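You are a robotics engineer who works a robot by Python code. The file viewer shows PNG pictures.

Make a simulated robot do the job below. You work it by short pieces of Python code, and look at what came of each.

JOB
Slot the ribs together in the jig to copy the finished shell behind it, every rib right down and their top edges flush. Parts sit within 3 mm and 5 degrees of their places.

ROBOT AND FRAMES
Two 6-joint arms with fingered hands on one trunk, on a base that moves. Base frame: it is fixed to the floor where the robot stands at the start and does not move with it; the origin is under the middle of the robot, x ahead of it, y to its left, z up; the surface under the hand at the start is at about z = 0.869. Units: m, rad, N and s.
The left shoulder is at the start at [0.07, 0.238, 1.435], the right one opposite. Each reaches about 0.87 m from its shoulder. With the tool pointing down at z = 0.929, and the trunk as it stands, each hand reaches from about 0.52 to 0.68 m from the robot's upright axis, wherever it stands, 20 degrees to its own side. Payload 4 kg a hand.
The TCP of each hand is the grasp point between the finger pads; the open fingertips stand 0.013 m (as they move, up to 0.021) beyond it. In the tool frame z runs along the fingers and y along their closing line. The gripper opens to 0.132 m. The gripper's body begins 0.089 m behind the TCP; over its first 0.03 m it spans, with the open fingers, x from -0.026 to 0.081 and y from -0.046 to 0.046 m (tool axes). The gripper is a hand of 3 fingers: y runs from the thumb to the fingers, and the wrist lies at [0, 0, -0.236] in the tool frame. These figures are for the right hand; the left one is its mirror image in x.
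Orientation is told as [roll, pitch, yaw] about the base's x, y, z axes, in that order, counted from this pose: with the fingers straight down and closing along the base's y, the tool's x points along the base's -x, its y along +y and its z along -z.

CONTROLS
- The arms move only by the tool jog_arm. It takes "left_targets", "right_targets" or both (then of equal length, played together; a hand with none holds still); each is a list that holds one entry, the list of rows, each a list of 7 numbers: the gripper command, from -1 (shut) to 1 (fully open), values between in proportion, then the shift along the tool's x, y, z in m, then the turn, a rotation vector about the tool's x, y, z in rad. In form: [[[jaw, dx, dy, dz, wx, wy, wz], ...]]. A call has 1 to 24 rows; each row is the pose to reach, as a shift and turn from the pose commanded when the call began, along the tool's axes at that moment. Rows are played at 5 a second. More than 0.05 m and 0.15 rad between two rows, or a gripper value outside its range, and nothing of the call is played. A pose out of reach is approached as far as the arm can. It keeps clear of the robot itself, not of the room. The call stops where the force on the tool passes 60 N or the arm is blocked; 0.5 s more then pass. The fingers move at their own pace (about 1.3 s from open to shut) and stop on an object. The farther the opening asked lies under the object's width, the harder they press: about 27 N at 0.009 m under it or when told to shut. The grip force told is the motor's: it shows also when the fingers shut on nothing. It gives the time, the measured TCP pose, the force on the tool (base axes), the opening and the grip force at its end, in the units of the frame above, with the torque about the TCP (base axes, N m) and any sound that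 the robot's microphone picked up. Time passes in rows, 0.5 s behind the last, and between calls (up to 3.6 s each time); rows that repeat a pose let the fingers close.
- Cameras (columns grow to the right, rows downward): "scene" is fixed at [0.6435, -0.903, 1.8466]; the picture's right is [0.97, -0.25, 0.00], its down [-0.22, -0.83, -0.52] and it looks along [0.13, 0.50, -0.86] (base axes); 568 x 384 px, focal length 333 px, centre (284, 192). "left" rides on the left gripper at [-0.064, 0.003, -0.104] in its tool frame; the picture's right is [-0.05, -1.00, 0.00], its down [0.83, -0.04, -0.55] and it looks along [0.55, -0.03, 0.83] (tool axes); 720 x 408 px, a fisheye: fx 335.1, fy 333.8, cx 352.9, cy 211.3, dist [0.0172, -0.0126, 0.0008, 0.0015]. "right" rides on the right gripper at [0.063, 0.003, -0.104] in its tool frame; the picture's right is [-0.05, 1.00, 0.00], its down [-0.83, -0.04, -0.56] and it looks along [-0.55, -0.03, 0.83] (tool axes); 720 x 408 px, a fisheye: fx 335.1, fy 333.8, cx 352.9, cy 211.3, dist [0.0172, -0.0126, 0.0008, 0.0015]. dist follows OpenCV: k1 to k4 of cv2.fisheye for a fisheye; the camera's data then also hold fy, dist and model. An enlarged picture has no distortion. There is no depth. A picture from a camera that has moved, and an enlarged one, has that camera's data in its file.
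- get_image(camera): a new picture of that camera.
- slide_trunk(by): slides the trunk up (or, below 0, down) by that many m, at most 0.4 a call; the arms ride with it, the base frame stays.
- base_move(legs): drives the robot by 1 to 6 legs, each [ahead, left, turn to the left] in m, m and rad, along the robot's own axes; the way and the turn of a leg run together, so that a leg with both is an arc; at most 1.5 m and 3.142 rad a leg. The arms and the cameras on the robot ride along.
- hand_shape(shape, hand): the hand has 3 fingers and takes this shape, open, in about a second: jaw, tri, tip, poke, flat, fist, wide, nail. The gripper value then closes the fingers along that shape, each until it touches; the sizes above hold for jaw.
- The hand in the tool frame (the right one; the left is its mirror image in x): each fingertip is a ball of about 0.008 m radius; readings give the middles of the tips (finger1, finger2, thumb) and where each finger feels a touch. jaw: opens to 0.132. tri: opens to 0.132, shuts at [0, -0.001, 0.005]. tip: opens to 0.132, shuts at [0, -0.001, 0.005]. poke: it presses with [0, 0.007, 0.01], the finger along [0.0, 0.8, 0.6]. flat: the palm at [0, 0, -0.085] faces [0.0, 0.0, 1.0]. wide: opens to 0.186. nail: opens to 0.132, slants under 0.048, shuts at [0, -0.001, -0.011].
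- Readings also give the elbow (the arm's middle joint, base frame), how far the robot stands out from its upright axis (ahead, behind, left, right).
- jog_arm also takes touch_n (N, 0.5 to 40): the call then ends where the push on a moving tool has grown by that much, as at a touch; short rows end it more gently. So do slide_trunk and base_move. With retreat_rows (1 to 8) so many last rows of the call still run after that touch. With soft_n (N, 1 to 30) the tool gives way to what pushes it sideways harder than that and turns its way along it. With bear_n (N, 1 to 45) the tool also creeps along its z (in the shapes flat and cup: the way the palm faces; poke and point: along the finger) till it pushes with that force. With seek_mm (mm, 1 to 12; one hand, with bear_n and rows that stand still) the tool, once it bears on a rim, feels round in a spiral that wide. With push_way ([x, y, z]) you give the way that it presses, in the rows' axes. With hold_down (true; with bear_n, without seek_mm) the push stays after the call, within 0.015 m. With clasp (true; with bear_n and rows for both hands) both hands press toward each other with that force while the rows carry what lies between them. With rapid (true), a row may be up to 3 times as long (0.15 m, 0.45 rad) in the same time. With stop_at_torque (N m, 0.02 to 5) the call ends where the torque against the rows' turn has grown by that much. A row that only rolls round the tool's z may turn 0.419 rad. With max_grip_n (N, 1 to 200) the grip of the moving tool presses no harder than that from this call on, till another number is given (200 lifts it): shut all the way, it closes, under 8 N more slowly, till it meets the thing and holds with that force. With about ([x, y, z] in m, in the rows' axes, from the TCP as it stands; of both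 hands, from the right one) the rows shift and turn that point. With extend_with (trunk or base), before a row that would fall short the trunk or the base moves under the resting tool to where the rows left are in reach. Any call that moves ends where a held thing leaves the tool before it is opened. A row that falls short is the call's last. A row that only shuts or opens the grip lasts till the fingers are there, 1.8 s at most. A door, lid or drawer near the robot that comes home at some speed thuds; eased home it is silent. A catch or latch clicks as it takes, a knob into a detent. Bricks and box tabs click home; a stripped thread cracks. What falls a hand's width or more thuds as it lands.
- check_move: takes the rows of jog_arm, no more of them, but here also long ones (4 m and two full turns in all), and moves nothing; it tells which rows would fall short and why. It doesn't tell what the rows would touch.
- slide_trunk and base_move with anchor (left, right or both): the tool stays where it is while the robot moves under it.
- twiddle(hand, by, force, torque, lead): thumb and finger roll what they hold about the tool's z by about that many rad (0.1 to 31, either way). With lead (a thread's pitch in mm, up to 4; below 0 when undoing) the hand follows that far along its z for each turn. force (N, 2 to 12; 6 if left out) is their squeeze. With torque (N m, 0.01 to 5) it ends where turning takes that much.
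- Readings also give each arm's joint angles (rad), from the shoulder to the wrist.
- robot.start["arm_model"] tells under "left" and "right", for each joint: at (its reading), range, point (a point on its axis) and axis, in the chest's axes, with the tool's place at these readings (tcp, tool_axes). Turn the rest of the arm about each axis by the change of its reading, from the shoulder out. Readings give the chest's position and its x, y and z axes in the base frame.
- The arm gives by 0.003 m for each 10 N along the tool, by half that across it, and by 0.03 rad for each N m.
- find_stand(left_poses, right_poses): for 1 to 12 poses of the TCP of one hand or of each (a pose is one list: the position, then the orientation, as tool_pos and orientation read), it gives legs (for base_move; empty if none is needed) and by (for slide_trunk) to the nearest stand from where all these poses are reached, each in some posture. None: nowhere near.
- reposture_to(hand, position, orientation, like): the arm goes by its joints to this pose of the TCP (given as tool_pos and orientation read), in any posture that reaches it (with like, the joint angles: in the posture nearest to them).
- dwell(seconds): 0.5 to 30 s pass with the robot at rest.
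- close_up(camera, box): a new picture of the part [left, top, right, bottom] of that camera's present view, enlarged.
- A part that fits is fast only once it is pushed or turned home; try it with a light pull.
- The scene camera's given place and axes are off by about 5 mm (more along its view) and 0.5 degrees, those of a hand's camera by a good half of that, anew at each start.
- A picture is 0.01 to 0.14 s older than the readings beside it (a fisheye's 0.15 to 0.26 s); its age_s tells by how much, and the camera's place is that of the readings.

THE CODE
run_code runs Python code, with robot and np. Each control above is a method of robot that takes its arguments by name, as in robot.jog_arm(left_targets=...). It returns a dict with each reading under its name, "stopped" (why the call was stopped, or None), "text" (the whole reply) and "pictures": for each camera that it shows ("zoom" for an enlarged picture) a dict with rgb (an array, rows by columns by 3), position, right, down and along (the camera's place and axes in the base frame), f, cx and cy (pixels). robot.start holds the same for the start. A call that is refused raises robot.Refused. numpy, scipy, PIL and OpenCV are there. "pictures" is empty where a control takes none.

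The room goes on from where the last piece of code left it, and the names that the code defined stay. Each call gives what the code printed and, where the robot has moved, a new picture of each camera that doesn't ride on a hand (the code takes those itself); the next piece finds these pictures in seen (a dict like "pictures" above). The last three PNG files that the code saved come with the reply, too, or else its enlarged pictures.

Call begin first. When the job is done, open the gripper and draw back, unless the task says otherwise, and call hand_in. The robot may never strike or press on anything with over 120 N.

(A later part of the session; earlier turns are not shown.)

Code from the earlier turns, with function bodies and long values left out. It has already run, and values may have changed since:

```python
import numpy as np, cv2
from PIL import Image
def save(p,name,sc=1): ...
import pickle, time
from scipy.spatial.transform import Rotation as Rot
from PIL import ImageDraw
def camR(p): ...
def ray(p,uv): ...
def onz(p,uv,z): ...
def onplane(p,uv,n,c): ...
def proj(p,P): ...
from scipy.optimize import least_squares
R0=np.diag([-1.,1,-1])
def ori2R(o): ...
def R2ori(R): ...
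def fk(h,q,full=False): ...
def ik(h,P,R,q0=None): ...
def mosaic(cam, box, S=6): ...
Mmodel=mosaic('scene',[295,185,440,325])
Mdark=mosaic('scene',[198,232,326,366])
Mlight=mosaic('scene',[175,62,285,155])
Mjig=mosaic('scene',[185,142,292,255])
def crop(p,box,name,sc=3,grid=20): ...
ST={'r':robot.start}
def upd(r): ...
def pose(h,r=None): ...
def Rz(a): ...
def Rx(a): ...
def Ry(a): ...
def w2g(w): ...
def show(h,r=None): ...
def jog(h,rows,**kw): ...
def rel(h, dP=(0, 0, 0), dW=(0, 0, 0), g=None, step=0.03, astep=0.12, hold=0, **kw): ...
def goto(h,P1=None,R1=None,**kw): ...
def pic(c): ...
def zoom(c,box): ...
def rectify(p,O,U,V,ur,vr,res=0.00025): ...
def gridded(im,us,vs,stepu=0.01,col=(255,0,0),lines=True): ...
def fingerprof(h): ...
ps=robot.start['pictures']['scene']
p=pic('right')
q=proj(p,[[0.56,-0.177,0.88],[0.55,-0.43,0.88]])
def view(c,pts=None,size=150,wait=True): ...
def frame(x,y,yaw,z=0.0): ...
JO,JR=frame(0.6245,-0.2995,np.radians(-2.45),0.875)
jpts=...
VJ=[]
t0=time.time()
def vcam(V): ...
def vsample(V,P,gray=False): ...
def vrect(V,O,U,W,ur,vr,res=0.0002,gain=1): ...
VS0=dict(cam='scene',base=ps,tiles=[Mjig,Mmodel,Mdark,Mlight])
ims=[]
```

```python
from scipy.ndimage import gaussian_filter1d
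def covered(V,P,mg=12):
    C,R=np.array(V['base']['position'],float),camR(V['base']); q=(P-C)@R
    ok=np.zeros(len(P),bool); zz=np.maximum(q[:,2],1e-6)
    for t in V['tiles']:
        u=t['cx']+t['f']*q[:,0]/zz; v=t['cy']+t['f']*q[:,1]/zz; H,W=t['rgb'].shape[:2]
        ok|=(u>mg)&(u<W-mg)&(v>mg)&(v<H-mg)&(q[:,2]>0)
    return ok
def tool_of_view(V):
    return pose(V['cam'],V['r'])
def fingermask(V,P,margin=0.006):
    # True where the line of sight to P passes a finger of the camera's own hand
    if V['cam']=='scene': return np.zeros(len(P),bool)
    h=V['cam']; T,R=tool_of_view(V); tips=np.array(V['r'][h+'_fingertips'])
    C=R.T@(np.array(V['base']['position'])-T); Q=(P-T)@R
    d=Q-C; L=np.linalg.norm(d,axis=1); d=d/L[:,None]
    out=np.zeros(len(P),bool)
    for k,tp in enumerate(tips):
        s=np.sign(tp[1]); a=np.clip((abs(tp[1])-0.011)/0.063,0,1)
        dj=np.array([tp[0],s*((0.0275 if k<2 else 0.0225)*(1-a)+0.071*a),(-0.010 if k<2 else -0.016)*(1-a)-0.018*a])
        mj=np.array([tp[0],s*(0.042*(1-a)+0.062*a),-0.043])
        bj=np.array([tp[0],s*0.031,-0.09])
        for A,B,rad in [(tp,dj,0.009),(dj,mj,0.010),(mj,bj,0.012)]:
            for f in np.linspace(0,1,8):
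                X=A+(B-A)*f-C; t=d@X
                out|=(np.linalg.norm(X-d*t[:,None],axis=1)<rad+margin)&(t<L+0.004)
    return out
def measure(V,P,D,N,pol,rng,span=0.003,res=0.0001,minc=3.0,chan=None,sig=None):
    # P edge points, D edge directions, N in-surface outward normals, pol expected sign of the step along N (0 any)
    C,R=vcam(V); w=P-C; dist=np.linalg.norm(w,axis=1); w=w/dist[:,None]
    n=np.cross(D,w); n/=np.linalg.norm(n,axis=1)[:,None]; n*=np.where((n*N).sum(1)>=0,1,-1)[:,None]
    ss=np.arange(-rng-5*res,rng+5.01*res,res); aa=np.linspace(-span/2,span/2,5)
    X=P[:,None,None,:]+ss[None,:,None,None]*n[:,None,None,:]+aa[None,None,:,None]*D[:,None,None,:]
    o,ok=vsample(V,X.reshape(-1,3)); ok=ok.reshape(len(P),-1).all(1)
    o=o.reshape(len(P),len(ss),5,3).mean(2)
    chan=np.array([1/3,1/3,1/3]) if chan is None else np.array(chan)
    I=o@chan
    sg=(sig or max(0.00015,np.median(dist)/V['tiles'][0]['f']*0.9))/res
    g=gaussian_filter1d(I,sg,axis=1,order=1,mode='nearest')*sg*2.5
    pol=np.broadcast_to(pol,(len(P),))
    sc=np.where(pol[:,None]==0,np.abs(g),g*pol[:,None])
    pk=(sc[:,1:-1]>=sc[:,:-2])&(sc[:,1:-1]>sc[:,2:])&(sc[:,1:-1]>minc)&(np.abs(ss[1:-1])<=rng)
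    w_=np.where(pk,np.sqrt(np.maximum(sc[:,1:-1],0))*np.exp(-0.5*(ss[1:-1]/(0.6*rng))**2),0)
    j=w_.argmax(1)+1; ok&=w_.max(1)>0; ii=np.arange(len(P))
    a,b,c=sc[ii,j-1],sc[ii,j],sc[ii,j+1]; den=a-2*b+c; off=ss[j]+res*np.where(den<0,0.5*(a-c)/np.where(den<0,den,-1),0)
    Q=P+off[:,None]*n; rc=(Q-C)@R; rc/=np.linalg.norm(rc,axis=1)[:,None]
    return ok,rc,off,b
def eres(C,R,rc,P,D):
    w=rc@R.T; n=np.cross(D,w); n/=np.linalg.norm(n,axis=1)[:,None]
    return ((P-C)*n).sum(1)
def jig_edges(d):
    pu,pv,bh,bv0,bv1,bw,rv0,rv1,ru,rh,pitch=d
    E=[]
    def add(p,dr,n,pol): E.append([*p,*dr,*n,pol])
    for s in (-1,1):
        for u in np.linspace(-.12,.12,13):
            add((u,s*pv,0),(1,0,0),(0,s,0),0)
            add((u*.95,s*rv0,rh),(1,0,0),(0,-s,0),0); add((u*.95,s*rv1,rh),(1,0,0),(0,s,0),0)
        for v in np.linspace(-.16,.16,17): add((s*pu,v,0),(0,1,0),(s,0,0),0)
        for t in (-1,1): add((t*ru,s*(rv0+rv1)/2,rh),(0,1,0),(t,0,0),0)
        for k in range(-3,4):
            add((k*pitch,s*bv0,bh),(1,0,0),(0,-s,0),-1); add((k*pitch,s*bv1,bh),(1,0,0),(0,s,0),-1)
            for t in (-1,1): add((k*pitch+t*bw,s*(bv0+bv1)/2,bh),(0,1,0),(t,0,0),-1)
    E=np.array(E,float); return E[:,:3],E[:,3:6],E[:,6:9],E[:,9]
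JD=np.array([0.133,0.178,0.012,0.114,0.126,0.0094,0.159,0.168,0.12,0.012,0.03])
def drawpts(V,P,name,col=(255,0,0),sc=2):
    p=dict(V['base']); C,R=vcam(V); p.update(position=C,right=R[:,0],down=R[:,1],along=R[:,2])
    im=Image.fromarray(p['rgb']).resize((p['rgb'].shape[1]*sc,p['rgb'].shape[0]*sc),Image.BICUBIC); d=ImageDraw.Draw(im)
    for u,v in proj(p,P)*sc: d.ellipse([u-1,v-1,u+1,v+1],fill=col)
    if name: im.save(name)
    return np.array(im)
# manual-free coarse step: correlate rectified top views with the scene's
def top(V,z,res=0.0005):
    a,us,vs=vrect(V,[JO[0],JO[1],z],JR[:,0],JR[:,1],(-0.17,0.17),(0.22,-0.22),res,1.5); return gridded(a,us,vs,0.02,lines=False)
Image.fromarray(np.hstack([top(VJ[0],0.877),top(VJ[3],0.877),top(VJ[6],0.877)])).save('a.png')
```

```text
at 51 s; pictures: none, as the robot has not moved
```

View /workdir/runs/start0/a.png

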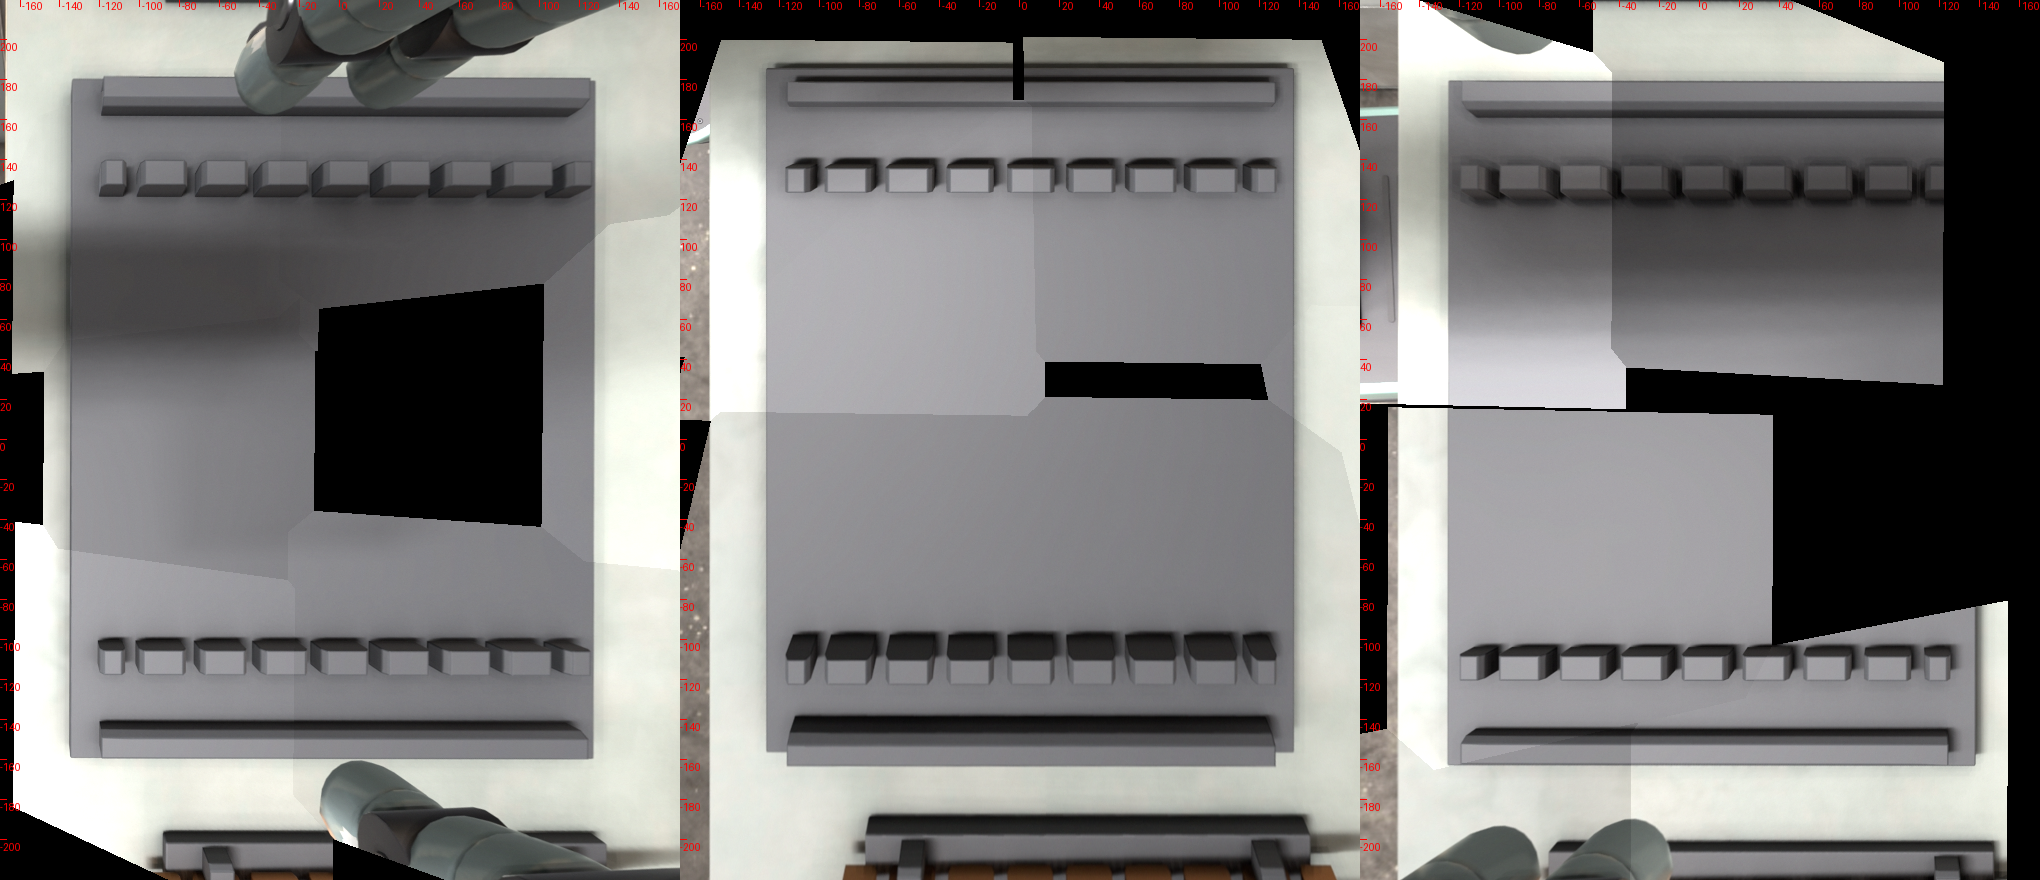

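```python
def rm(img,u,v):
    n=len(u); m=int(np.ceil(n/1000))*1000
    U=np.zeros(m,np.float32);W=np.zeros(m,np.float32);U[:n]=u;W[:n]=v
    return cv2.remap(img,U.reshape(-1,1000),W.reshape(-1,1000),cv2.INTER_LINEAR).reshape(-1,3)[:n]
def tsample(V,X):
    # X (n,m,3): each row from one tile
    C,R=vcam(V); q=(X-C)@R; zz=np.maximum(q[...,2],1e-6); x=q[...,0]/zz; y=q[...,1]/zz
    out=np.zeros(X.shape,np.float32); best=np.zeros(len(X))
    for t in V['tiles']:
        u=t['cx']+t['f']*x-0.5; v=t['cy']+t['f']*y-0.5; H,W=t['rgb'].shape[:2]
        mg=np.minimum(np.minimum(u,W-1-u),np.minimum(v,H-1-v)).min(1); mg[(q[...,2]<=0).any(1)]=-1
        mg=np.where(mg>0,mg+t['f']*0.2,mg)
        k=mg>best
        if k.any():
            out[k]=rm(t['rgb'].astype(np.float32),u[k].ravel(),v[k].ravel()).reshape(k.sum(),-1,3); best[k]=mg[k]
    return out,best>0
def profiles(V,P,D,N,rng,span,res,chan,sig):
    C,R=vcam(V); w=P-C; dist=np.linalg.norm(w,axis=1); w=w/dist[:,None]
    n=np.cross(D,w); n/=np.linalg.norm(n,axis=1)[:,None]; n*=np.where((n*N).sum(1)>=0,1,-1)[:,None]
    ss=np.arange(-rng-5*res,rng+5.01*res,res); aa=np.linspace(-span/2,span/2,5)
    X=P[:,None,None,:]+ss[None,:,None,None]*n[:,None,None,:]+aa[None,None,:,None]*D[:,None,None,:]
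    o,ok=tsample(V,X.reshape(len(P),-1,3))
    o=o.reshape(len(P),len(ss),5,3).mean(2)
    sg=(sig or max(0.00012,np.median(dist)/max(t['f'] for t in V['tiles'])*0.9))/res
    G=gaussian_filter1d(o,sg,axis=1,order=1,mode='nearest')*sg*2.5
    g=G@np.array([1/3,1/3,1/3] if chan is None else chan)
    return ss,n,g,ok
def measure(V,P,D,N,pol,rng,span=0.003,res=0.0001,minc=3.0,chan=None,sig=None):
    C,R=vcam(V); ss,n,g,ok=profiles(V,P,D,N,rng,span,res,chan,sig)
    pol=np.broadcast_to(pol,(len(P),))
    sc=np.where(pol[:,None]==0,np.abs(g),g*pol[:,None])
    pk=(sc[:,1:-1]>=sc[:,:-2])&(sc[:,1:-1]>sc[:,2:])&(sc[:,1:-1]>minc)&(np.abs(ss[1:-1])<=rng)
    w_=np.where(pk,np.sqrt(np.maximum(sc[:,1:-1],0))*np.exp(-0.5*(ss[1:-1]/(0.6*rng))**2),0)
    j=w_.argmax(1)+1; ok&=w_.max(1)>0; ii=np.arange(len(P))
    a,b,c=sc[ii,j-1],sc[ii,j],sc[ii,j+1]; den=a-2*b+c; off=ss[j]+res*np.where(den<0,0.5*(a-c)/np.where(den<0,den,-1),0)
    Q=P+off[:,None]*n; rc=(Q-C)@R; rc/=np.linalg.norm(rc,axis=1)[:,None]
    return ok,rc,off,b
def coarse(V,P,D,N,pol,ax,rng=0.008,step=0.0004,chan=None):
    # best shift of the model along two axes
    ss,n,g,ok=profiles(V,P,D,N,rng*1.5,0.003,0.0002,chan,0.0004); ok&=~fingermask(V,P)
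    pol=np.broadcast_to(pol,(len(P),))
    sc=np.sqrt(np.maximum(np.where(pol[:,None]==0,np.abs(g),g*pol[:,None]),0))[ok]; n=n[ok]
    a=np.arange(-rng,rng+1e-9,step); A,B=np.meshgrid(a,a); S=A.reshape(-1,1)*ax[0]+B.reshape(-1,1)*ax[1]
    j=np.clip(np.round((S@n.T-ss[0])/0.0002).astype(int),0,len(ss)-1)
    tot=sc[np.arange(len(n))[None,:],j].mean(1); k=tot.argmax()
    return S[k],tot[k]/tot.mean()
def toW(O,R,P,D,N): return P@R.T+O,D@R.T,N@R.T
def plate_vis(V,P,D,N,Pl):
    # drop plate edges that a rail hides
    C,R=vcam(V); c=JR.T@(C-JO); keep=np.ones(len(P),bool)
    k=(Pl[:,2]==0)&(np.abs(Pl[:,1])>0.165)
    f=0.012/c[2]; vv=Pl[:,1]+(c[1]-Pl[:,1])*f
    keep[k&(np.abs(vv)<JD[7]+0.003)]=False
    return keep
JO=JO+JR[:,1]*0.010; JD=np.array([0.132,0.172,0.012,0.114,0.126,0.0094,0.156,0.165,0.12,0.012,0.03])
for V in VJ+[VS0]:
    V.pop('C',None);V.pop('R',None)
    Pl,Dl,Nl,pol=jig_edges(JD); P,D,N=toW(JO,JR,Pl,Dl,Nl)
    s,q=coarse(V,P,D,N,pol,[JR[:,0],JR[:,1]],0.013 if V is VS0 else 0.008); print(s,q)
    C,R=vcam(V); V['C']=C-s; V['R']=R
def fitview(V,rngs=(0.003,0.002,0.001)):
    for rng in rngs:
        Pl,Dl,Nl,pol=jig_edges(JD); P,D,N=toW(JO,JR,Pl,Dl,Nl)
        ok,rc,off,b=measure(V,P,D,N,pol,rng); ok&=~fingermask(V,P)&plate_vis(V,P,D,N,Pl)
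        C,R=vcam(V)
        f=lambda x:np.r_[eres(C+x[:3],Rot.from_rotvec(x[3:]).as_matrix()@R,rc[ok],P[ok],D[ok])/0.0003,x[:3]/0.005,x[3:]/0.01]
        s=least_squares(f,np.zeros(6),loss='soft_l1',x_scale=1e-3); V['C']=C+s.x[:3]; V['R']=Rot.from_rotvec(s.x[3:]).as_matrix()@R
    V['m']=(ok,rc); return ok.sum(),np.median(np.abs(s.fun[:-6]))*0.3
for V in VJ+[VS0]: print(fitview(V))
```

```text
[-0.0031  0.0017  0.    ] 2.7354236655767985
[-0.0022  0.0037  0.    ] 2.213094751143061
[0.0037 0.0022 0.    ] 2.2680775085076186
[0.0046 0.0038 0.    ] 2.26044369290244
[0.0029 0.0027 0.    ] 2.743251940818561
[0.0052 0.0006 0.    ] 2.416500746258673
[ 0.0043 -0.0014 -0.    ] 2.730913770169807
[ 0.003  -0.0045 -0.    ] 2.353639852071172
[-0.002  -0.0129  0.    ] 2.054218345626841
(np.int64(92), np.float64(0.18236957722527794))
(np.int64(91), np.float64(0.24120132817817555))
(np.int64(109), np.float64(0.25449374272017156))
(np.int64(144), np.float64(0.2181199987523058))
(np.int64(65), np.float64(0.09282296320969885))
(np.int64(100), np.float64(0.2773115121445166))
(np.int64(107), np.float64(0.12582237207545144))
(np.int64(95), np.float64(0.2330015509729999))
(np.int64(117), np.float64(0.08949177373618333))
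at 51 s; pictures: none, as the robot has not moved
```

```python
CAL={'right':np.zeros(6),'left':np.zeros(6),'scene':np.zeros(6)}
def calcam(V,cal=None,nz=None):
    cal=CAL[V['cam']] if cal is None else cal
    C=np.array(V['base']['position'],float); R=V.setdefault('R0',camR(V['base']))
    C=C+R@cal[:3]; R=R@Rot.from_rotvec(cal[3:]).as_matrix()
    if nz is not None and V['cam']!='scene':
        T=np.array(V['r'][V['cam']+'_tool_pos']); Q=Rot.from_rotvec(nz[3:]).as_matrix()
        C=T+nz[:3]+Q@(C-T); R=Q@R
    return C,R
JY=np.radians(-2.45)
def bundle(Vs,it=3,sp=0.001,sr=0.0025,verbose=True):
    global JO,JR,JD,JY
    nV=len(Vs)
    for k in range(it):
        def unpack(x):
            return JO+x[:3],JY+x[3],JD+np.r_[x[4:14],0],{'right':x[14:20],'left':x[20:26],'scene':x[26:32]},x[32:].reshape(nV,6)
        def f(x):
            O,yw,d,cal,nz=unpack(x); Pl,Dl,Nl,pol=jig_edges(d); P,D,N=toW(O,Rz(yw),Pl,Dl,Nl); out=[]
            for V,z in zip(Vs,nz):
                ok,rc=V['m']; C,R=calcam(V,cal[V['cam']],z); e=eres(C,R,rc[ok],P[ok],D[ok])/0.0003
                out.append(np.sign(e)*np.sqrt(np.log1p(e**2)))
            out+=[nz[:,:3].ravel()/sp,nz[:,3:].ravel()/sr,x[4:14]/0.005]
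            for c,s in [('right',1),('left',1),('scene',2)]: out+=[cal[c][:3]/(0.003*s),cal[c][3:]/(0.005*s)]
            return np.concatenate(out)
        x0=np.r_[np.zeros(14),CAL['right'],CAL['left'],CAL['scene'],np.concatenate([V.get('nz',np.zeros(6)) for V in Vs])]
        if k==0 and not all('nz' in V for V in Vs):
            # start from the single fits
            def f0(x):
                O,yw,d,cal,nz=unpack(x); out=[]
                for V,z in zip(Vs,nz):
                    C,R=calcam(V,cal[V['cam']],z); Q=Rz(yw-JY)
                    out+=[(C-(O+Q@(V['C']-JO)))/0.0003,Rot.from_matrix(R@(Q@V['R']).T).as_rotvec()/0.001]
                out+=[nz[:,:3].ravel()/sp,nz[:,3:].ravel()/sr,x[4:14]/0.001]
                for c,s in [('right',1),('left',1),('scene',2)]: out+=[cal[c][:3]/(0.003*s),cal[c][3:]/(0.005*s)]
                return np.concatenate(out)
            x0=least_squares(f0,x0,x_scale=1e-3).x
        s=least_squares(f,x0,x_scale=1e-3,max_nfev=25)
        JO,JY,JD,cal,nz=unpack(s.x); JR=Rz(JY); CAL.update(cal)
        Pl,Dl,Nl,pol=jig_edges(JD); P,D,N=toW(JO,JR,Pl,Dl,Nl); md=[]
        for V,z in zip(Vs,nz):
            V['nz']=z; V['C'],V['R']=calcam(V,None,z)
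            ok,rc,off,b=measure(V,P,D,N,pol,0.0012); ok&=~fingermask(V,P)&plate_vis(V,P,D,N,Pl); V['m']=(ok,rc); md.append(np.median(np.abs(off[ok]))*1000)
    if verbose:
        cov=np.linalg.inv(s.jac.T@s.jac); sd=np.sqrt(np.diag(cov))
        print('JO',JO,np.degrees(JY),sd[:4]*1000); print('JD',JD*1000); print({k:v*1000 for k,v in CAL.items()}); print(sd[14:32]*1000); print(nz*1000); print(np.array(md))
t0=time.time(); bundle(VJ+[VS0]); print(time.time()-t0)
```

```text
JO [ 0.6277 -0.2899  0.8717] -2.756830340816849 [0.389  0.399  2.5452 3.5501]
JD [134.5952 174.6672  13.9923 114.2504 125.5354   9.2211 158.1141 167.8246 121.9744  12.4389  30.    ]
{'right': array([-0.8607,  1.7972, -0.6445, -1.1555, -2.1703,  2.742 ]), 'left': array([-0., -0.,  0., -0., -0.,  0.]), 'scene': array([-0.395 , -2.2719,  8.9039,  4.0811, -0.4453,  5.4839])}
[0.5845 1.4832 2.0784 0.9463 2.1923 2.9558 3.     3.     3.     5.     5.     5.     2.3201 1.7638 2.2581 0.8962 2.0483 3.0984]
[[ 0.6473  0.1569  1.1887  0.0646  0.0329  0.6521]
 [-0.0134 -0.3173  0.5509  0.4016 -1.9393  0.2958]
 [-1.0123  0.5335 -0.7915  1.815   0.0282 -0.7991]
 [-0.2588 -0.2704 -0.9197 -0.2857  1.026  -1.9729]
 [ 0.6126 -0.0498  0.6734 -0.6273 -0.399   1.0734]
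 [-0.2055 -0.2397 -0.1476  1.5667 -0.6976  0.0351]
 [ 0.2233 -0.0653 -0.4006 -0.4163 -1.0117 -0.2446]
 [-0.0268  0.0783  0.0273  1.5362  0.2043  0.2127]
 [ 0.      0.      0.      0.      0.      0.    ]]
[0.0559 0.0455 0.0598 0.0499 0.0317 0.052  0.0786 0.0908 0.1093]
8.549235343933105
at 51 s; pictures: none, as the robot has not moved
```

```python
def view(c,pts=None,size=150,wait=True,maxt=14):
    if wait: upd(robot.dwell(seconds=0.5))
    p=pic(c); V=dict(cam=c,base=p,tiles=[],r={k:v for k,v in ST['r'].items() if k not in('pictures',)})
    H,W=p['rgb'].shape[:2]
    bw,bh=(568/6,384/6) if c=='scene' else (size,size)
    V['C'],V['R']=calcam(V)
    pc=dict(p); pc.update(position=V['C'],right=V['R'][:,0],down=V['R'][:,1],along=V['R'][:,2])
    pts=np.array(pts,float); q=proj(pc,pts); k=(q[:,0]>4)&(q[:,0]<W-4)&(q[:,1]>4)&(q[:,1]<H-4)
    if c!='scene': k&=np.hypot(q[:,0]-p['cx'],q[:,1]-p['cy'])<345
    q=q[k]; X=(pts[k]-V['C'])@V['R']; m=0.38
    while len(q) and len(V['tiles'])<maxt:
        i=np.argmin(q[:,0]+0.01*q[:,1])
        near=q[(q[:,0]-q[i,0]<=2*m*bw)&(np.abs(q[:,1]-q[i,1])<2*m*bh)]
        lo=near[:,1].min(); near=near[near[:,1]<=lo+2*m*bh]
        cx=np.clip((near[:,0].min()+near[:,0].max())/2,bw/2,W-bw/2); cy=np.clip((near[:,1].min()+near[:,1].max())/2,bh/2,H-bh/2)
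        t=zoom(c,[cx-bw/2,cy-bh/2,cx+bw/2,cy+bh/2]); V['tiles'].append(t)
        u=t['cx']+t['f']*X[:,0]/X[:,2]; v=t['cy']+t['f']*X[:,1]/X[:,2]; h_,w_=t['rgb'].shape[:2]; mg=20
        done=(u>mg)&(u<w_-mg)&(v>mg)&(v<h_-mg)
        if not done.any(): done[i]=True
        q=q[~done]; X=X[~done]
    return V
def lockjig(V,rng=0.006):
    Pl,Dl,Nl,pol=jig_edges(JD); P,D,N=toW(JO,JR,Pl,Dl,Nl)
    s,q=coarse(V,P,D,N,pol,[JR[:,0],JR[:,1]],rng); C,R=vcam(V); V['C']=C-s; V['R']=R
    return s,q,fitview(V,(0.002,0.001))
jpts=np.array([[u,v,0] for u in np.linspace(-.135,.135,8) for v in [-.175,-.15,-.12,.12,.15,.175]]+[[u,v,0] for u in [-.135,.135] for v in np.linspace(-.1,.1,5)])@JR.T+JO
for P_,yaw,tilt in [([0.68,-0.29,1.09],-180,-25),([0.66,-0.29,1.06],-90,-35),([0.55,-0.29,1.05],0,-20)]:
    r=goto('right',P_,Rz(np.radians(yaw))@R0 if abs(yaw)==90 else Ry(np.radians(tilt))@Rz(np.radians(yaw))@R0,g=1)
    r=goto('right',P_,Ry(np.radians(tilt))@Rz(np.radians(yaw))@R0,g=1); show('right')
    V=view('right',jpts); print(len(V['tiles']),lockjig(V)); VJ.append(V)
r=goto('right',[0.56,-0.29,1.0],R0,g=-0.9,hold=4); show('right')
r=upd(robot.slide_trunk(by=-0.09)); show('right')
r=rel('right',(0,0,-0.035),step=0.002,touch_n=2); print(r['text'])
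```

```text
right pos [ 0.6812 -0.2904  1.0897] ori [-0.003  0.439  3.136] F [-0.2  0.1 -0.2] T [ 0.02  0.01 -0.02] w 0.1306 gf 0.1 stop None t 54.0
6 (array([0., 0., 0.]), np.float64(2.9086559578141844), (np.int64(108), np.float64(0.07664789036409408)))
right pos [ 0.6583 -0.2898  1.062 ] ori [ 0.621 -0.001 -1.577] F [-0.4  0.3  0.7] T [0.   0.01 0.03] w 0.1306 gf 0.1 stop None t 59.5
4 (array([-0.0011,  0.0013,  0.    ]), np.float64(3.1595058998500356), (np.int64(54), np.float64(0.024908662223530054)))
right pos [ 0.5497 -0.2905  1.0484] ori [ 0.005 -0.35  -0.002] F [ 0.  -0.1 -0.5] T [-0.01  0.01  0.  ] w 0.1306 gf 0.1 stop None t 64.2
5 (array([-0.0005, -0.0012,  0.    ]), np.float64(2.832758871260259), (np.int64(120), np.float64(0.052125353796193825)))
right pos [ 0.5604 -0.2892  1.0005] ori [-0.002  0.001 -0.001] F [ 0.3 -1.5 -0.6] T [-0.02  0.02 -0.01] w 0.0299 gf 0.1 stop None t 66.6
right pos [ 0.5605 -0.2903  0.9116] ori [-0.002  0.001 -0.001] F [-0.2 -0.6 -0.9] T [0.04 0.05 0.02] w 0.0076 gf 0.1 stop None t 68.5
clock: 71.9
left_tool_pos: [0.5464, 0.2217, 0.9911]
left_orientation: [0.0, 0.002, 0.0]
left_contact_force: [0.8, -0.6, 0.6]
left_ft_torque: [-0.01, 0.0, -0.02]
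left_width: 0.1319
left_finger_force: 0.1
left_shape: jaw
left_fingertips: [[-0.0122, 0.0741, 0.0038], [0.0124, 0.0743, 0.0047], [0.0002, -0.0741, 0.0037]]
left_joint angles: [0.475, -0.044, 0.0, 1.513, -0.042, -1.988, 1.573]
left_elbow: [0.2444, 0.2256, 1.1298]
right_tool_pos: [0.5602, -0.2902, 0.8866]
right_orientation: [-0.004, 0.001, -0.001]
right_contact_force: [-1.1, -0.1, -0.6]
right_ft_torque: [-0.02, 0.01, 0.0]
right_width: 0.0076
right_finger_force: 0.0
right_shape: jaw
right_fingertips: [[0.0122, 0.0109, 0.005], [-0.0114, 0.0104, 0.0051], [0.0, -0.0122, 0.0041]]
right_touch: [-, -, [-0.0004, -0.014, 0.0162]]
right_joint angles: [0.475, 0.11, 0.0, 1.173, 0.096, -1.646, -1.614]
right_elbow: [0.2423, -0.2717, 1.1318]
right joints allow a turn about the tool's z of: [4.538, -1.396]
trunk travel left (down, up): [-0.845, 0.095]
robot x, y, heading: [-0.0018, -0.0013, 0.006]
stands out: [0.634, 0.235, 0.305, 0.348]
chest position: [0.0043, 0.0, 1.3994]
chest axes: [[1.0, 0.0, -0.0029], [0.0, 1.0, 0.0002], [0.0029, -0.0002, 1.0]]
stopped in row 14 (right hand): the force on the tool changed by as much as was asked; the commanded pose now lies on the row's line, as far along as the tool got
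at 72 s; pictures: scene, 153_zoom.png, 154_zoom.png, 155_zoom.png
```

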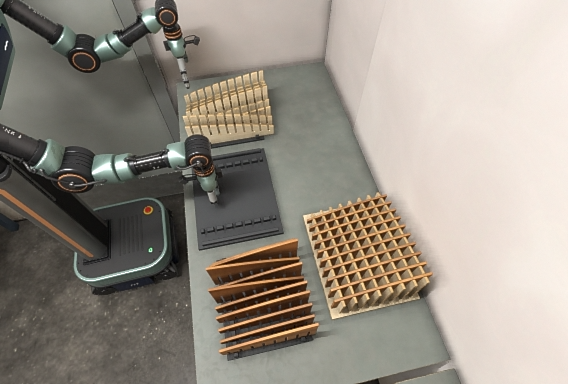

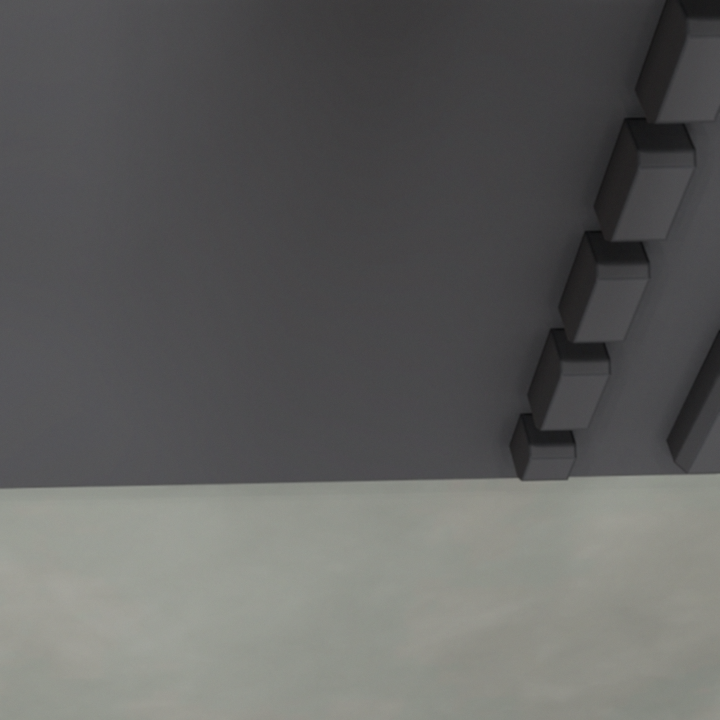

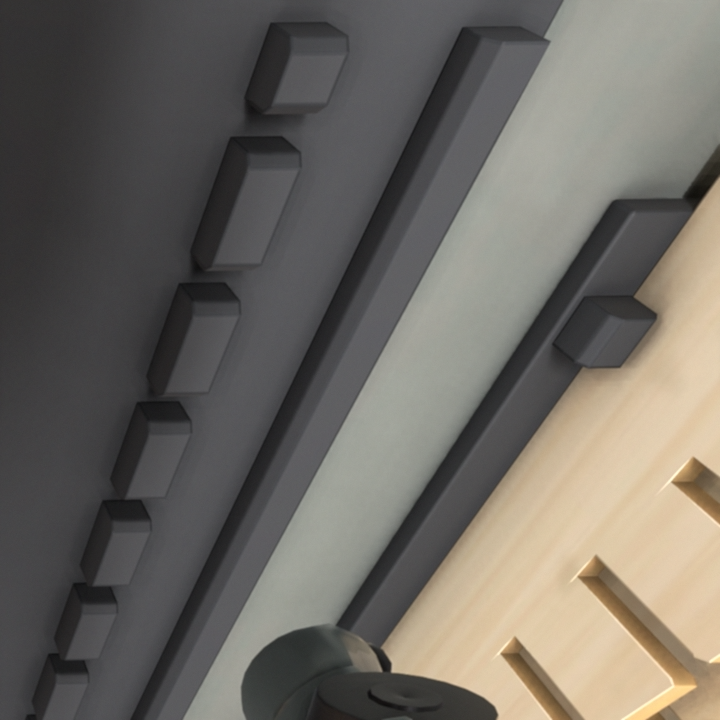

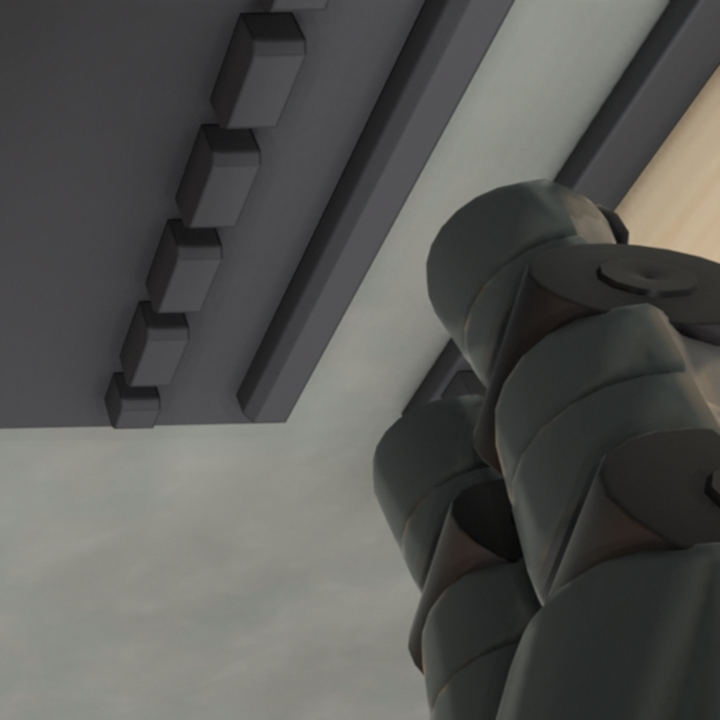

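```python
r=rel('right',(0,0,0.11)); r=upd(robot.slide_trunk(by=0.09)); show('right')
bundle(VJ+[VS0],it=2,sp=0.0008,sr=0.002)
Image.fromarray(drawpts(VJ[0],toW(JO,JR,*jig_edges(JD)[:3])[0],None,sc=1)).save('a.png')
```

```text
right pos [ 0.5614 -0.2904  1.0864] ori [-0.002  0.001 -0.001] F [0.7 0.9 0.2] T [0.02 0.01 0.01] w 0.0075 gf 0.0 stop None t 74.7
JO [ 0.6277 -0.29    0.8705] -2.6922781820066137 [0.3019 0.27   1.107  2.1734]
JD [134.5816 174.6299  14.0361 114.2375 125.5064   9.2218 158.0957 167.8306 121.7997  12.4922  30.    ]
{'right': array([-0.9761,  1.1676,  0.3947, -1.3314, -1.1338,  1.8825]), 'left': array([-0.,  0., -0., -0.,  0.,  0.]), 'scene': array([ 0.1461, -1.6246, 10.0703,  4.1764, -0.8875,  4.4935])}
[0.3864 0.6694 0.9292 0.6936 1.3639 1.8442 3.     3.     3.     5.     5.     5.     1.7051 1.1756 1.1726 0.8659 1.4944 1.9398]
[[ 0.6308 -0.0878  1.1993 -0.2916  0.3003  0.5149]
 [-0.2795 -0.4811  0.534   0.1009 -1.5116  0.0398]
 [-1.0719  0.4329 -0.8089  1.521   0.6257 -0.9986]
 [-0.376  -0.3162 -0.9665 -0.2932  1.3111 -2.0836]
 [ 0.6314 -0.1108  0.6428 -0.7148 -0.2824  1.0282]
 [-0.1881 -0.193  -0.1683  1.6058 -0.63   -0.0446]
 [ 0.319  -0.1304 -0.3961 -0.1472 -1.3226 -0.3818]
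 [ 0.1184 -0.0315 -0.0365  1.6543 -0.2592 -0.0174]
 [-0.1309  0.4826  0.5087 -0.9833  0.8482 -0.1416]
 [ 0.254  -0.5863 -0.0131 -0.6776 -1.0561 -0.133 ]
 [ 0.0639  0.9111 -0.358   0.1235  0.0937  1.2014]
 [ 0.      0.      0.      0.      0.      0.    ]]
[0.051  0.0448 0.063  0.0473 0.0327 0.0466 0.0771 0.0802 0.0686 0.0247 0.0389 0.1083]
at 75 s; pictures: scene, a.png
```

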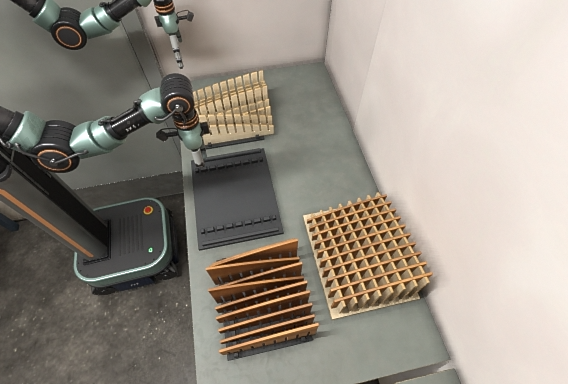

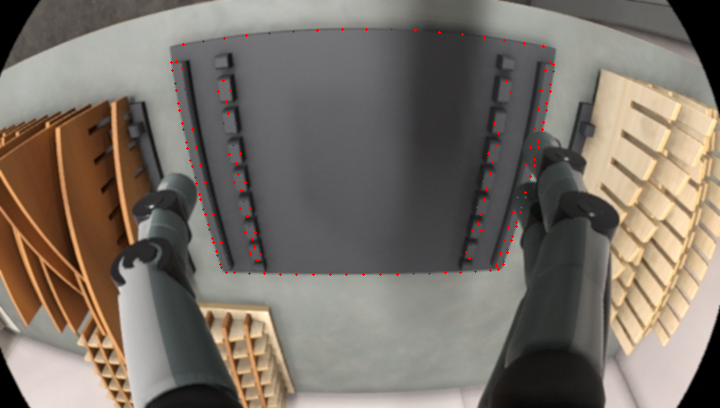

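```python
def base_pose(): return np.array(ST['r']['robot x, y, heading'],float)
def bmove(dx,dy,dth=0,**kw):
    r=upd(robot.base_move(legs=[[float(dx),float(dy),float(dth)]],**kw)); print('base',r['robot x, y, heading'],'chest',r['chest position'],'stop',r['stopped']); return r
r=goto('right',[0.62,-0.27,1.12],R0)
r=goto('left',[0.62,0.24,1.12],R0)
r=bmove(0,-0.2); print(r['text'])
V=view('right',jpts); print(len(V['tiles']),lockjig(V,0.012))
C,R=calcam(V); print('cam offset',(V['C']-C)*1000,Rot.from_matrix(V['R']@R.T).as_rotvec()*1000)
r=bmove(0,-0.28); show('left'); show('right')
V=view('left',jpts); print(len(V['tiles']),lockjig(V,0.012))
C,R=calcam(V); print('cam offset',(V['C']-C)*1000,Rot.from_matrix(V['R']@R.T).as_rotvec()*1000)
drawpts(V,toW(JO,JR,*jig_edges(JD)[:3])[0],'a.png');
VL=[V]
```

```text
base [0.0021, -0.2035, 0.002] chest [0.0055, -0.2069, 1.4878] stop None
clock: 79.1
left_tool_pos: [0.6198, 0.0328, 1.1205]
left_orientation: [0.002, 0.002, 0.0]
left_contact_force: [0.4, 0.3, -1.0]
left_ft_torque: [0.01, -0.02, 0.0]
left_width: 0.1319
left_finger_force: 0.1
left_shape: jaw
left_fingertips: [[-0.0122, 0.0741, 0.0038], [0.0124, 0.0743, 0.0047], [0.0002, -0.0741, 0.0037]]
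left_joint angles: [0.75, 0.002, 0.0, 1.183, 0.0, -1.932, 1.569]
left_elbow: [0.3116, 0.0359, 1.2724]
right_tool_pos: [0.619, -0.4742, 1.1195]
right_orientation: [0.001, -0.001, 0.007]
right_contact_force: [0.5, 0.0, -0.1]
right_ft_torque: [0.02, -0.02, -0.01]
right_width: 0.0075
right_finger_force: 0.1
right_shape: jaw
right_fingertips: [[0.013, 0.0124, 0.0059], [-0.0124, 0.0125, 0.0057], [0.0, -0.0122, 0.0041]]
right_joint angles: [0.745, 0.066, 0.0, 1.19, 0.052, -1.932, -1.604]
right_elbow: [0.3089, -0.4638, 1.2749]
trunk travel left (down, up): [-0.934, 0.006]
robot x, y, heading: [0.0021, -0.2035, 0.002]
stands out: [0.708, 0.235, 0.32, 0.328]
chest position: [0.0055, -0.2069, 1.4878]
chest axes: [[1.0, 0.0014, -0.0035], [-0.0014, 1.0, 0.0013], [0.0035, -0.0013, 1.0]]
4 (array([ 0.0007, -0.0024, -0.    ]), np.float64(2.8789023843867105), (np.int64(110), np.float64(0.08623050421594121)))
cam offset [ 0.298   1.5833 -0.1283] [2.0616 2.0321 0.7183]
base [0.002, -0.4843, 0.004] chest [0.0056, -0.4853, 1.488] stop None
left pos [ 0.6192 -0.2463  1.12  ] ori [0.002 0.002 0.   ] F [-0.1 -0.3 -0.4] T [-0.03  0.01 -0.01] w 0.1319 gf 0.1 stop None t 82.1
right pos [ 0.6214 -0.7523  1.119 ] ori [ 0.001 -0.001  0.007] F [ 0.5 -0.7  0.2] T [ 0.03 -0.03  0.01] w 0.0075 gf 0.1 stop None t 82.1
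5 (array([ 0.0027, -0.0021, -0.    ]), np.float64(3.091222027563836), (np.int64(113), np.float64(0.05425053278962366)))
cam offset [-4.2727  3.0104 -0.7853] [-3.0642 -3.1616 -0.6941]
at 83 s; pictures: scene, a.png
```

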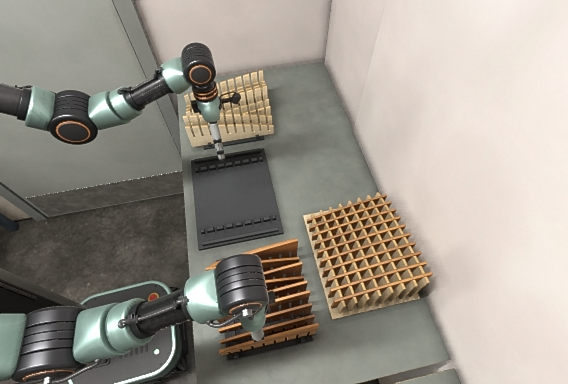

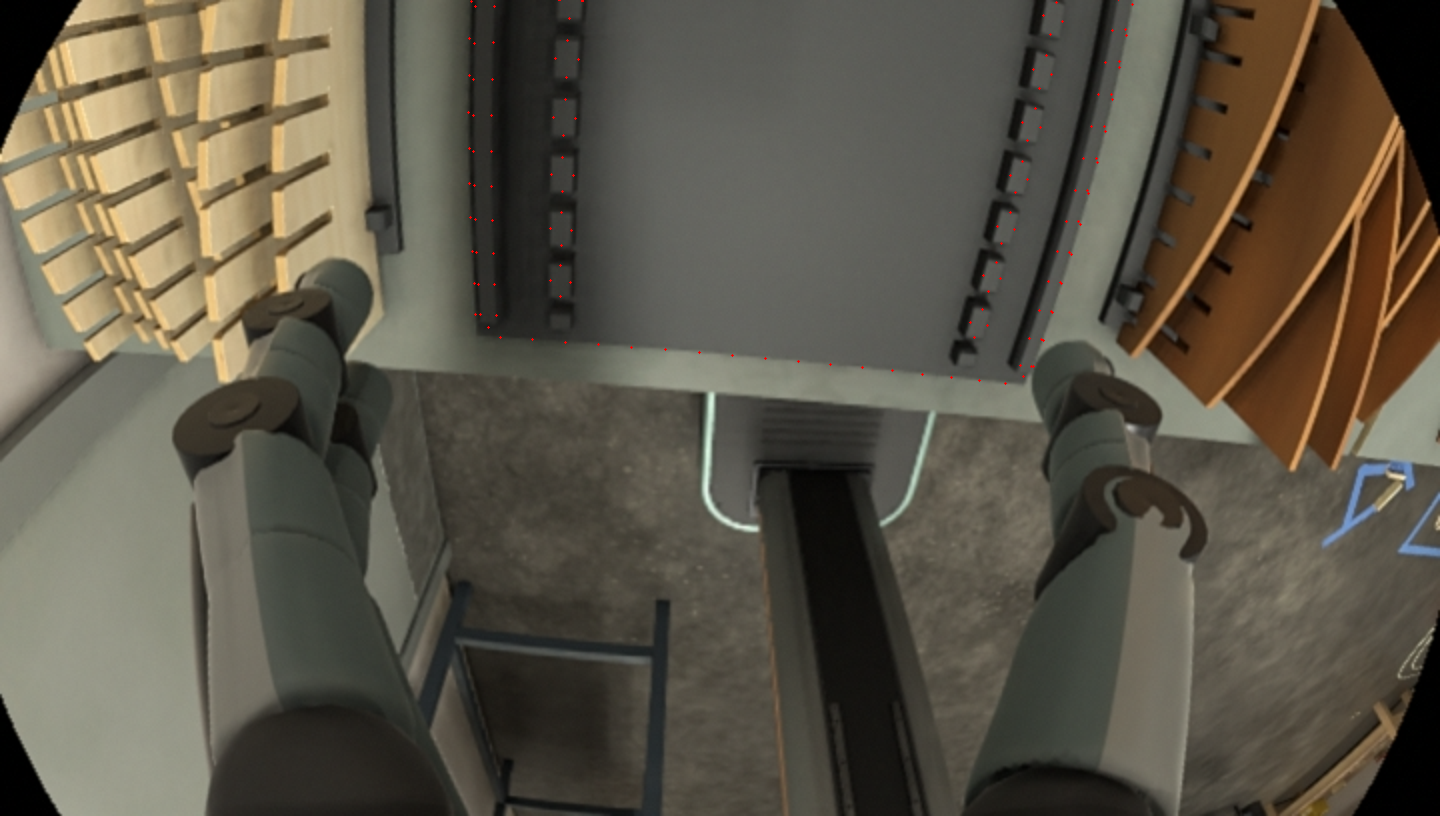

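```python
for P_,yaw,tilt in [([0.66,-0.29,1.09],0,-25),([0.64,-0.22,1.09],45,0),([0.62,-0.19,1.08],90,0),([0.64,-0.28,1.06],90,-30),([0.60,-0.33,1.05],90,0),([0.58,-0.23,1.06],135,0),([0.55,-0.29,1.05],180,0),([0.57,-0.29,1.06],180,-20),([0.60,-0.36,1.07],225,0)]:
    r=goto('left',P_,Ry(np.radians(tilt))@Rz(np.radians(yaw))@R0,g=1); show('left')
    V=view('left',jpts); print(len(V['tiles']),lockjig(V)); VL.append(V)
bundle(VJ+VL+[VS0],it=2,sp=0.0008,sr=0.002)
drawpts(V,toW(JO,JR,*jig_edges(JD)[:3])[0],'a.png',sc=1);
```

```text
left pos [ 0.658  -0.2888  1.0907] ori [-0.004 -0.439  0.004] F [ 0.4 -0.6  0. ] T [0.01 0.03 0.02] w 0.1319 gf 0.0 stop None t 84.4
8 (array([ 0.0026, -0.0037, -0.    ]), np.float64(2.5551704074854173), (np.int64(119), np.float64(0.06955165107352598)))
left pos [ 0.6383 -0.2206  1.0916] ori [ 0.003 -0.005  0.791] F [0.  0.7 0. ] T [-0.01  0.03  0.  ] w 0.1319 gf 0.0 stop None t 87.2
6 (array([0.0025, 0.0011, 0.    ]), np.float64(2.7453794001218075), (np.int64(121), np.float64(0.07902327204251797)))
left pos [ 0.6239 -0.1892  1.0798] ori [0.001 0.001 1.495] F [ 0.   0.3 -0.9] T [ 0.01 -0.02 -0.01] w 0.1319 gf 0.2 stop None t 89.6
5 (array([0.0013, 0.0031, 0.    ]), np.float64(2.8269524058708817), (np.int64(156), np.float64(0.07323608280842761)))
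left pos [ 0.6259 -0.1977  1.0798] ori [-0.049  0.     1.487] F [-0.7  0.9 -0.4] T [ 0.02  0.   -0.02] w 0.1319 gf 0.1 stop None t 90.7
6 (array([0.0009, 0.0016, 0.    ]), np.float64(2.354445888618305), (np.int64(155), np.float64(0.07461427219468408)))
left pos [ 0.6228 -0.2138  1.0755] ori [-0.041  0.     1.468] F [ 0.6  0.3 -0.1] T [0.01 0.   0.01] w 0.1319 gf 0.0 stop None t 91.8
6 (array([0.0001, 0.0012, 0.    ]), np.float64(2.6327829606578885), (np.int64(135), np.float64(0.07307214627078062)))
left pos [ 0.6216 -0.2131  1.0746] ori [-0.04  -0.001  1.47 ] F [0.2 0.5 0.4] T [-0.05 -0.02  0.02] w 0.1319 gf 0.0 stop None t 93.3
6 (array([0.0001, 0.0016, 0.    ]), np.float64(2.659828903743105), (np.int64(135), np.float64(0.06339176973521599)))
left pos [ 0.6217 -0.2133  1.0748] ori [-0.04  -0.001  1.47 ] F [-0.6  0.4 -0.7] T [-0.01  0.01  0.01] w 0.1319 gf 0.0 stop None t 94.1
6 (array([0.0001, 0.0016, 0.    ]), np.float64(2.714264719551477), (np.int64(135), np.float64(0.0745791414412944)))
left pos [ 0.6217 -0.2133  1.0748] ori [-0.04  -0.001  1.47 ] F [ 0.  -0.2  0.5] T [-0.04 -0.02  0.02] w 0.1319 gf 0.1 stop None t 94.9
6 (array([0.0001, 0.0016, 0.    ]), np.float64(2.7070158205708674), (np.int64(134), np.float64(0.08562966515861248)))
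left pos [ 0.6217 -0.2133  1.0748] ori [-0.04  -0.001  1.47 ] F [-0.1 -1.3  0.6] T [-0.01 -0.01 -0.02] w 0.1319 gf 0.1 stop None t 95.7
6 (array([0.0001, 0.0016, 0.    ]), np.float64(2.668236675449888), (np.int64(135), np.float64(0.0688729898834263)))
JO [ 0.6275 -0.2904  0.8711] -2.7090701668071557 [0.2626 0.2373 0.9513 1.8438]
JD [134.6271 174.7358  13.9135 114.3436 125.514    9.1909 158.1422 167.8578 121.8896  12.3558  30.    ]
{'right': array([-1.0777,  1.526 , -0.0407, -1.5427, -1.0282,  2.1754]), 'left': array([-1.0597,  3.1975,  0.9411,  2.356 ,  0.1392,  2.7141]), 'scene': array([ 0.1505, -1.5649,  9.0138,  4.0293, -0.9078,  4.807 ])}
[0.3582 0.5877 0.8104 0.6892 1.2145 1.5991 0.4141 0.5977 0.8359 0.6937 1.1692 1.668  1.5976 1.0915 1.0256 0.824  1.3907 1.6679]
[[ 0.2383 -0.4193  1.1364 -0.4836  0.0683  0.4487]
 [-0.5511 -0.7763  0.4749 -0.2145 -1.7414 -0.1224]
 [-1.3353  0.1664 -0.7957  1.6387  0.6238 -1.0785]
 [-0.4738 -0.6628 -0.9012  0.2179  1.511  -2.2008]
 [ 0.5029 -0.4578  0.6883 -0.2089  0.0077  0.8311]
 [-0.2071 -0.5691 -0.1931  1.7932 -0.3721 -0.1171]
 [ 0.2962 -0.5868 -0.4187 -0.2123 -1.0612 -0.3679]
 [ 0.1204 -0.3308 -0.118   0.9133  0.6446  0.5482]
 [ 0.0599  0.0677  0.5891 -1.3302  0.9889 -0.0259]
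 [ 0.3525 -0.8701  0.2273 -0.4966 -1.1678 -0.1321]
 [-0.1086  0.5759 -0.4332 -0.1278 -0.1429  0.9914]
 [-0.9196  0.9991 -1.1234 -0.0563  0.0398  0.8213]
 [-0.7756  1.7985  0.1925  1.4872 -0.3534  0.4357]
 [ 0.0421 -0.1136  0.3746  0.2877 -0.1418  0.7809]
 [-0.3128 -0.6993 -0.0721 -1.2386  0.9376  0.3197]
 [-0.3134  0.9336  1.1533 -0.9686 -0.0969  1.3624]
 [ 0.6507  0.4045 -0.2416  0.4597 -0.0148 -0.5955]
 [ 0.689   0.0544 -0.1399  0.7034 -0.4293 -0.7033]
 [ 0.6357  0.1539 -0.0835  0.1582 -0.9586 -0.5997]
 [ 0.6544  0.1922 -0.101   0.1256 -0.8242 -0.6601]
 [ 0.7224  0.0316 -0.0906  0.5771 -0.5488 -0.7792]
 [ 0.      0.      0.      0.      0.      0.    ]]
[0.0602 0.0508 0.0415 0.0407 0.0259 0.052  0.0773 0.0621 0.0493 0.0203 0.0635 0.0413 0.0704 0.0637 0.0487 0.0483 0.046  0.0396 0.0612 0.0679 0.0393 0.1098]
at 96 s; pictures: scene, a.png
```

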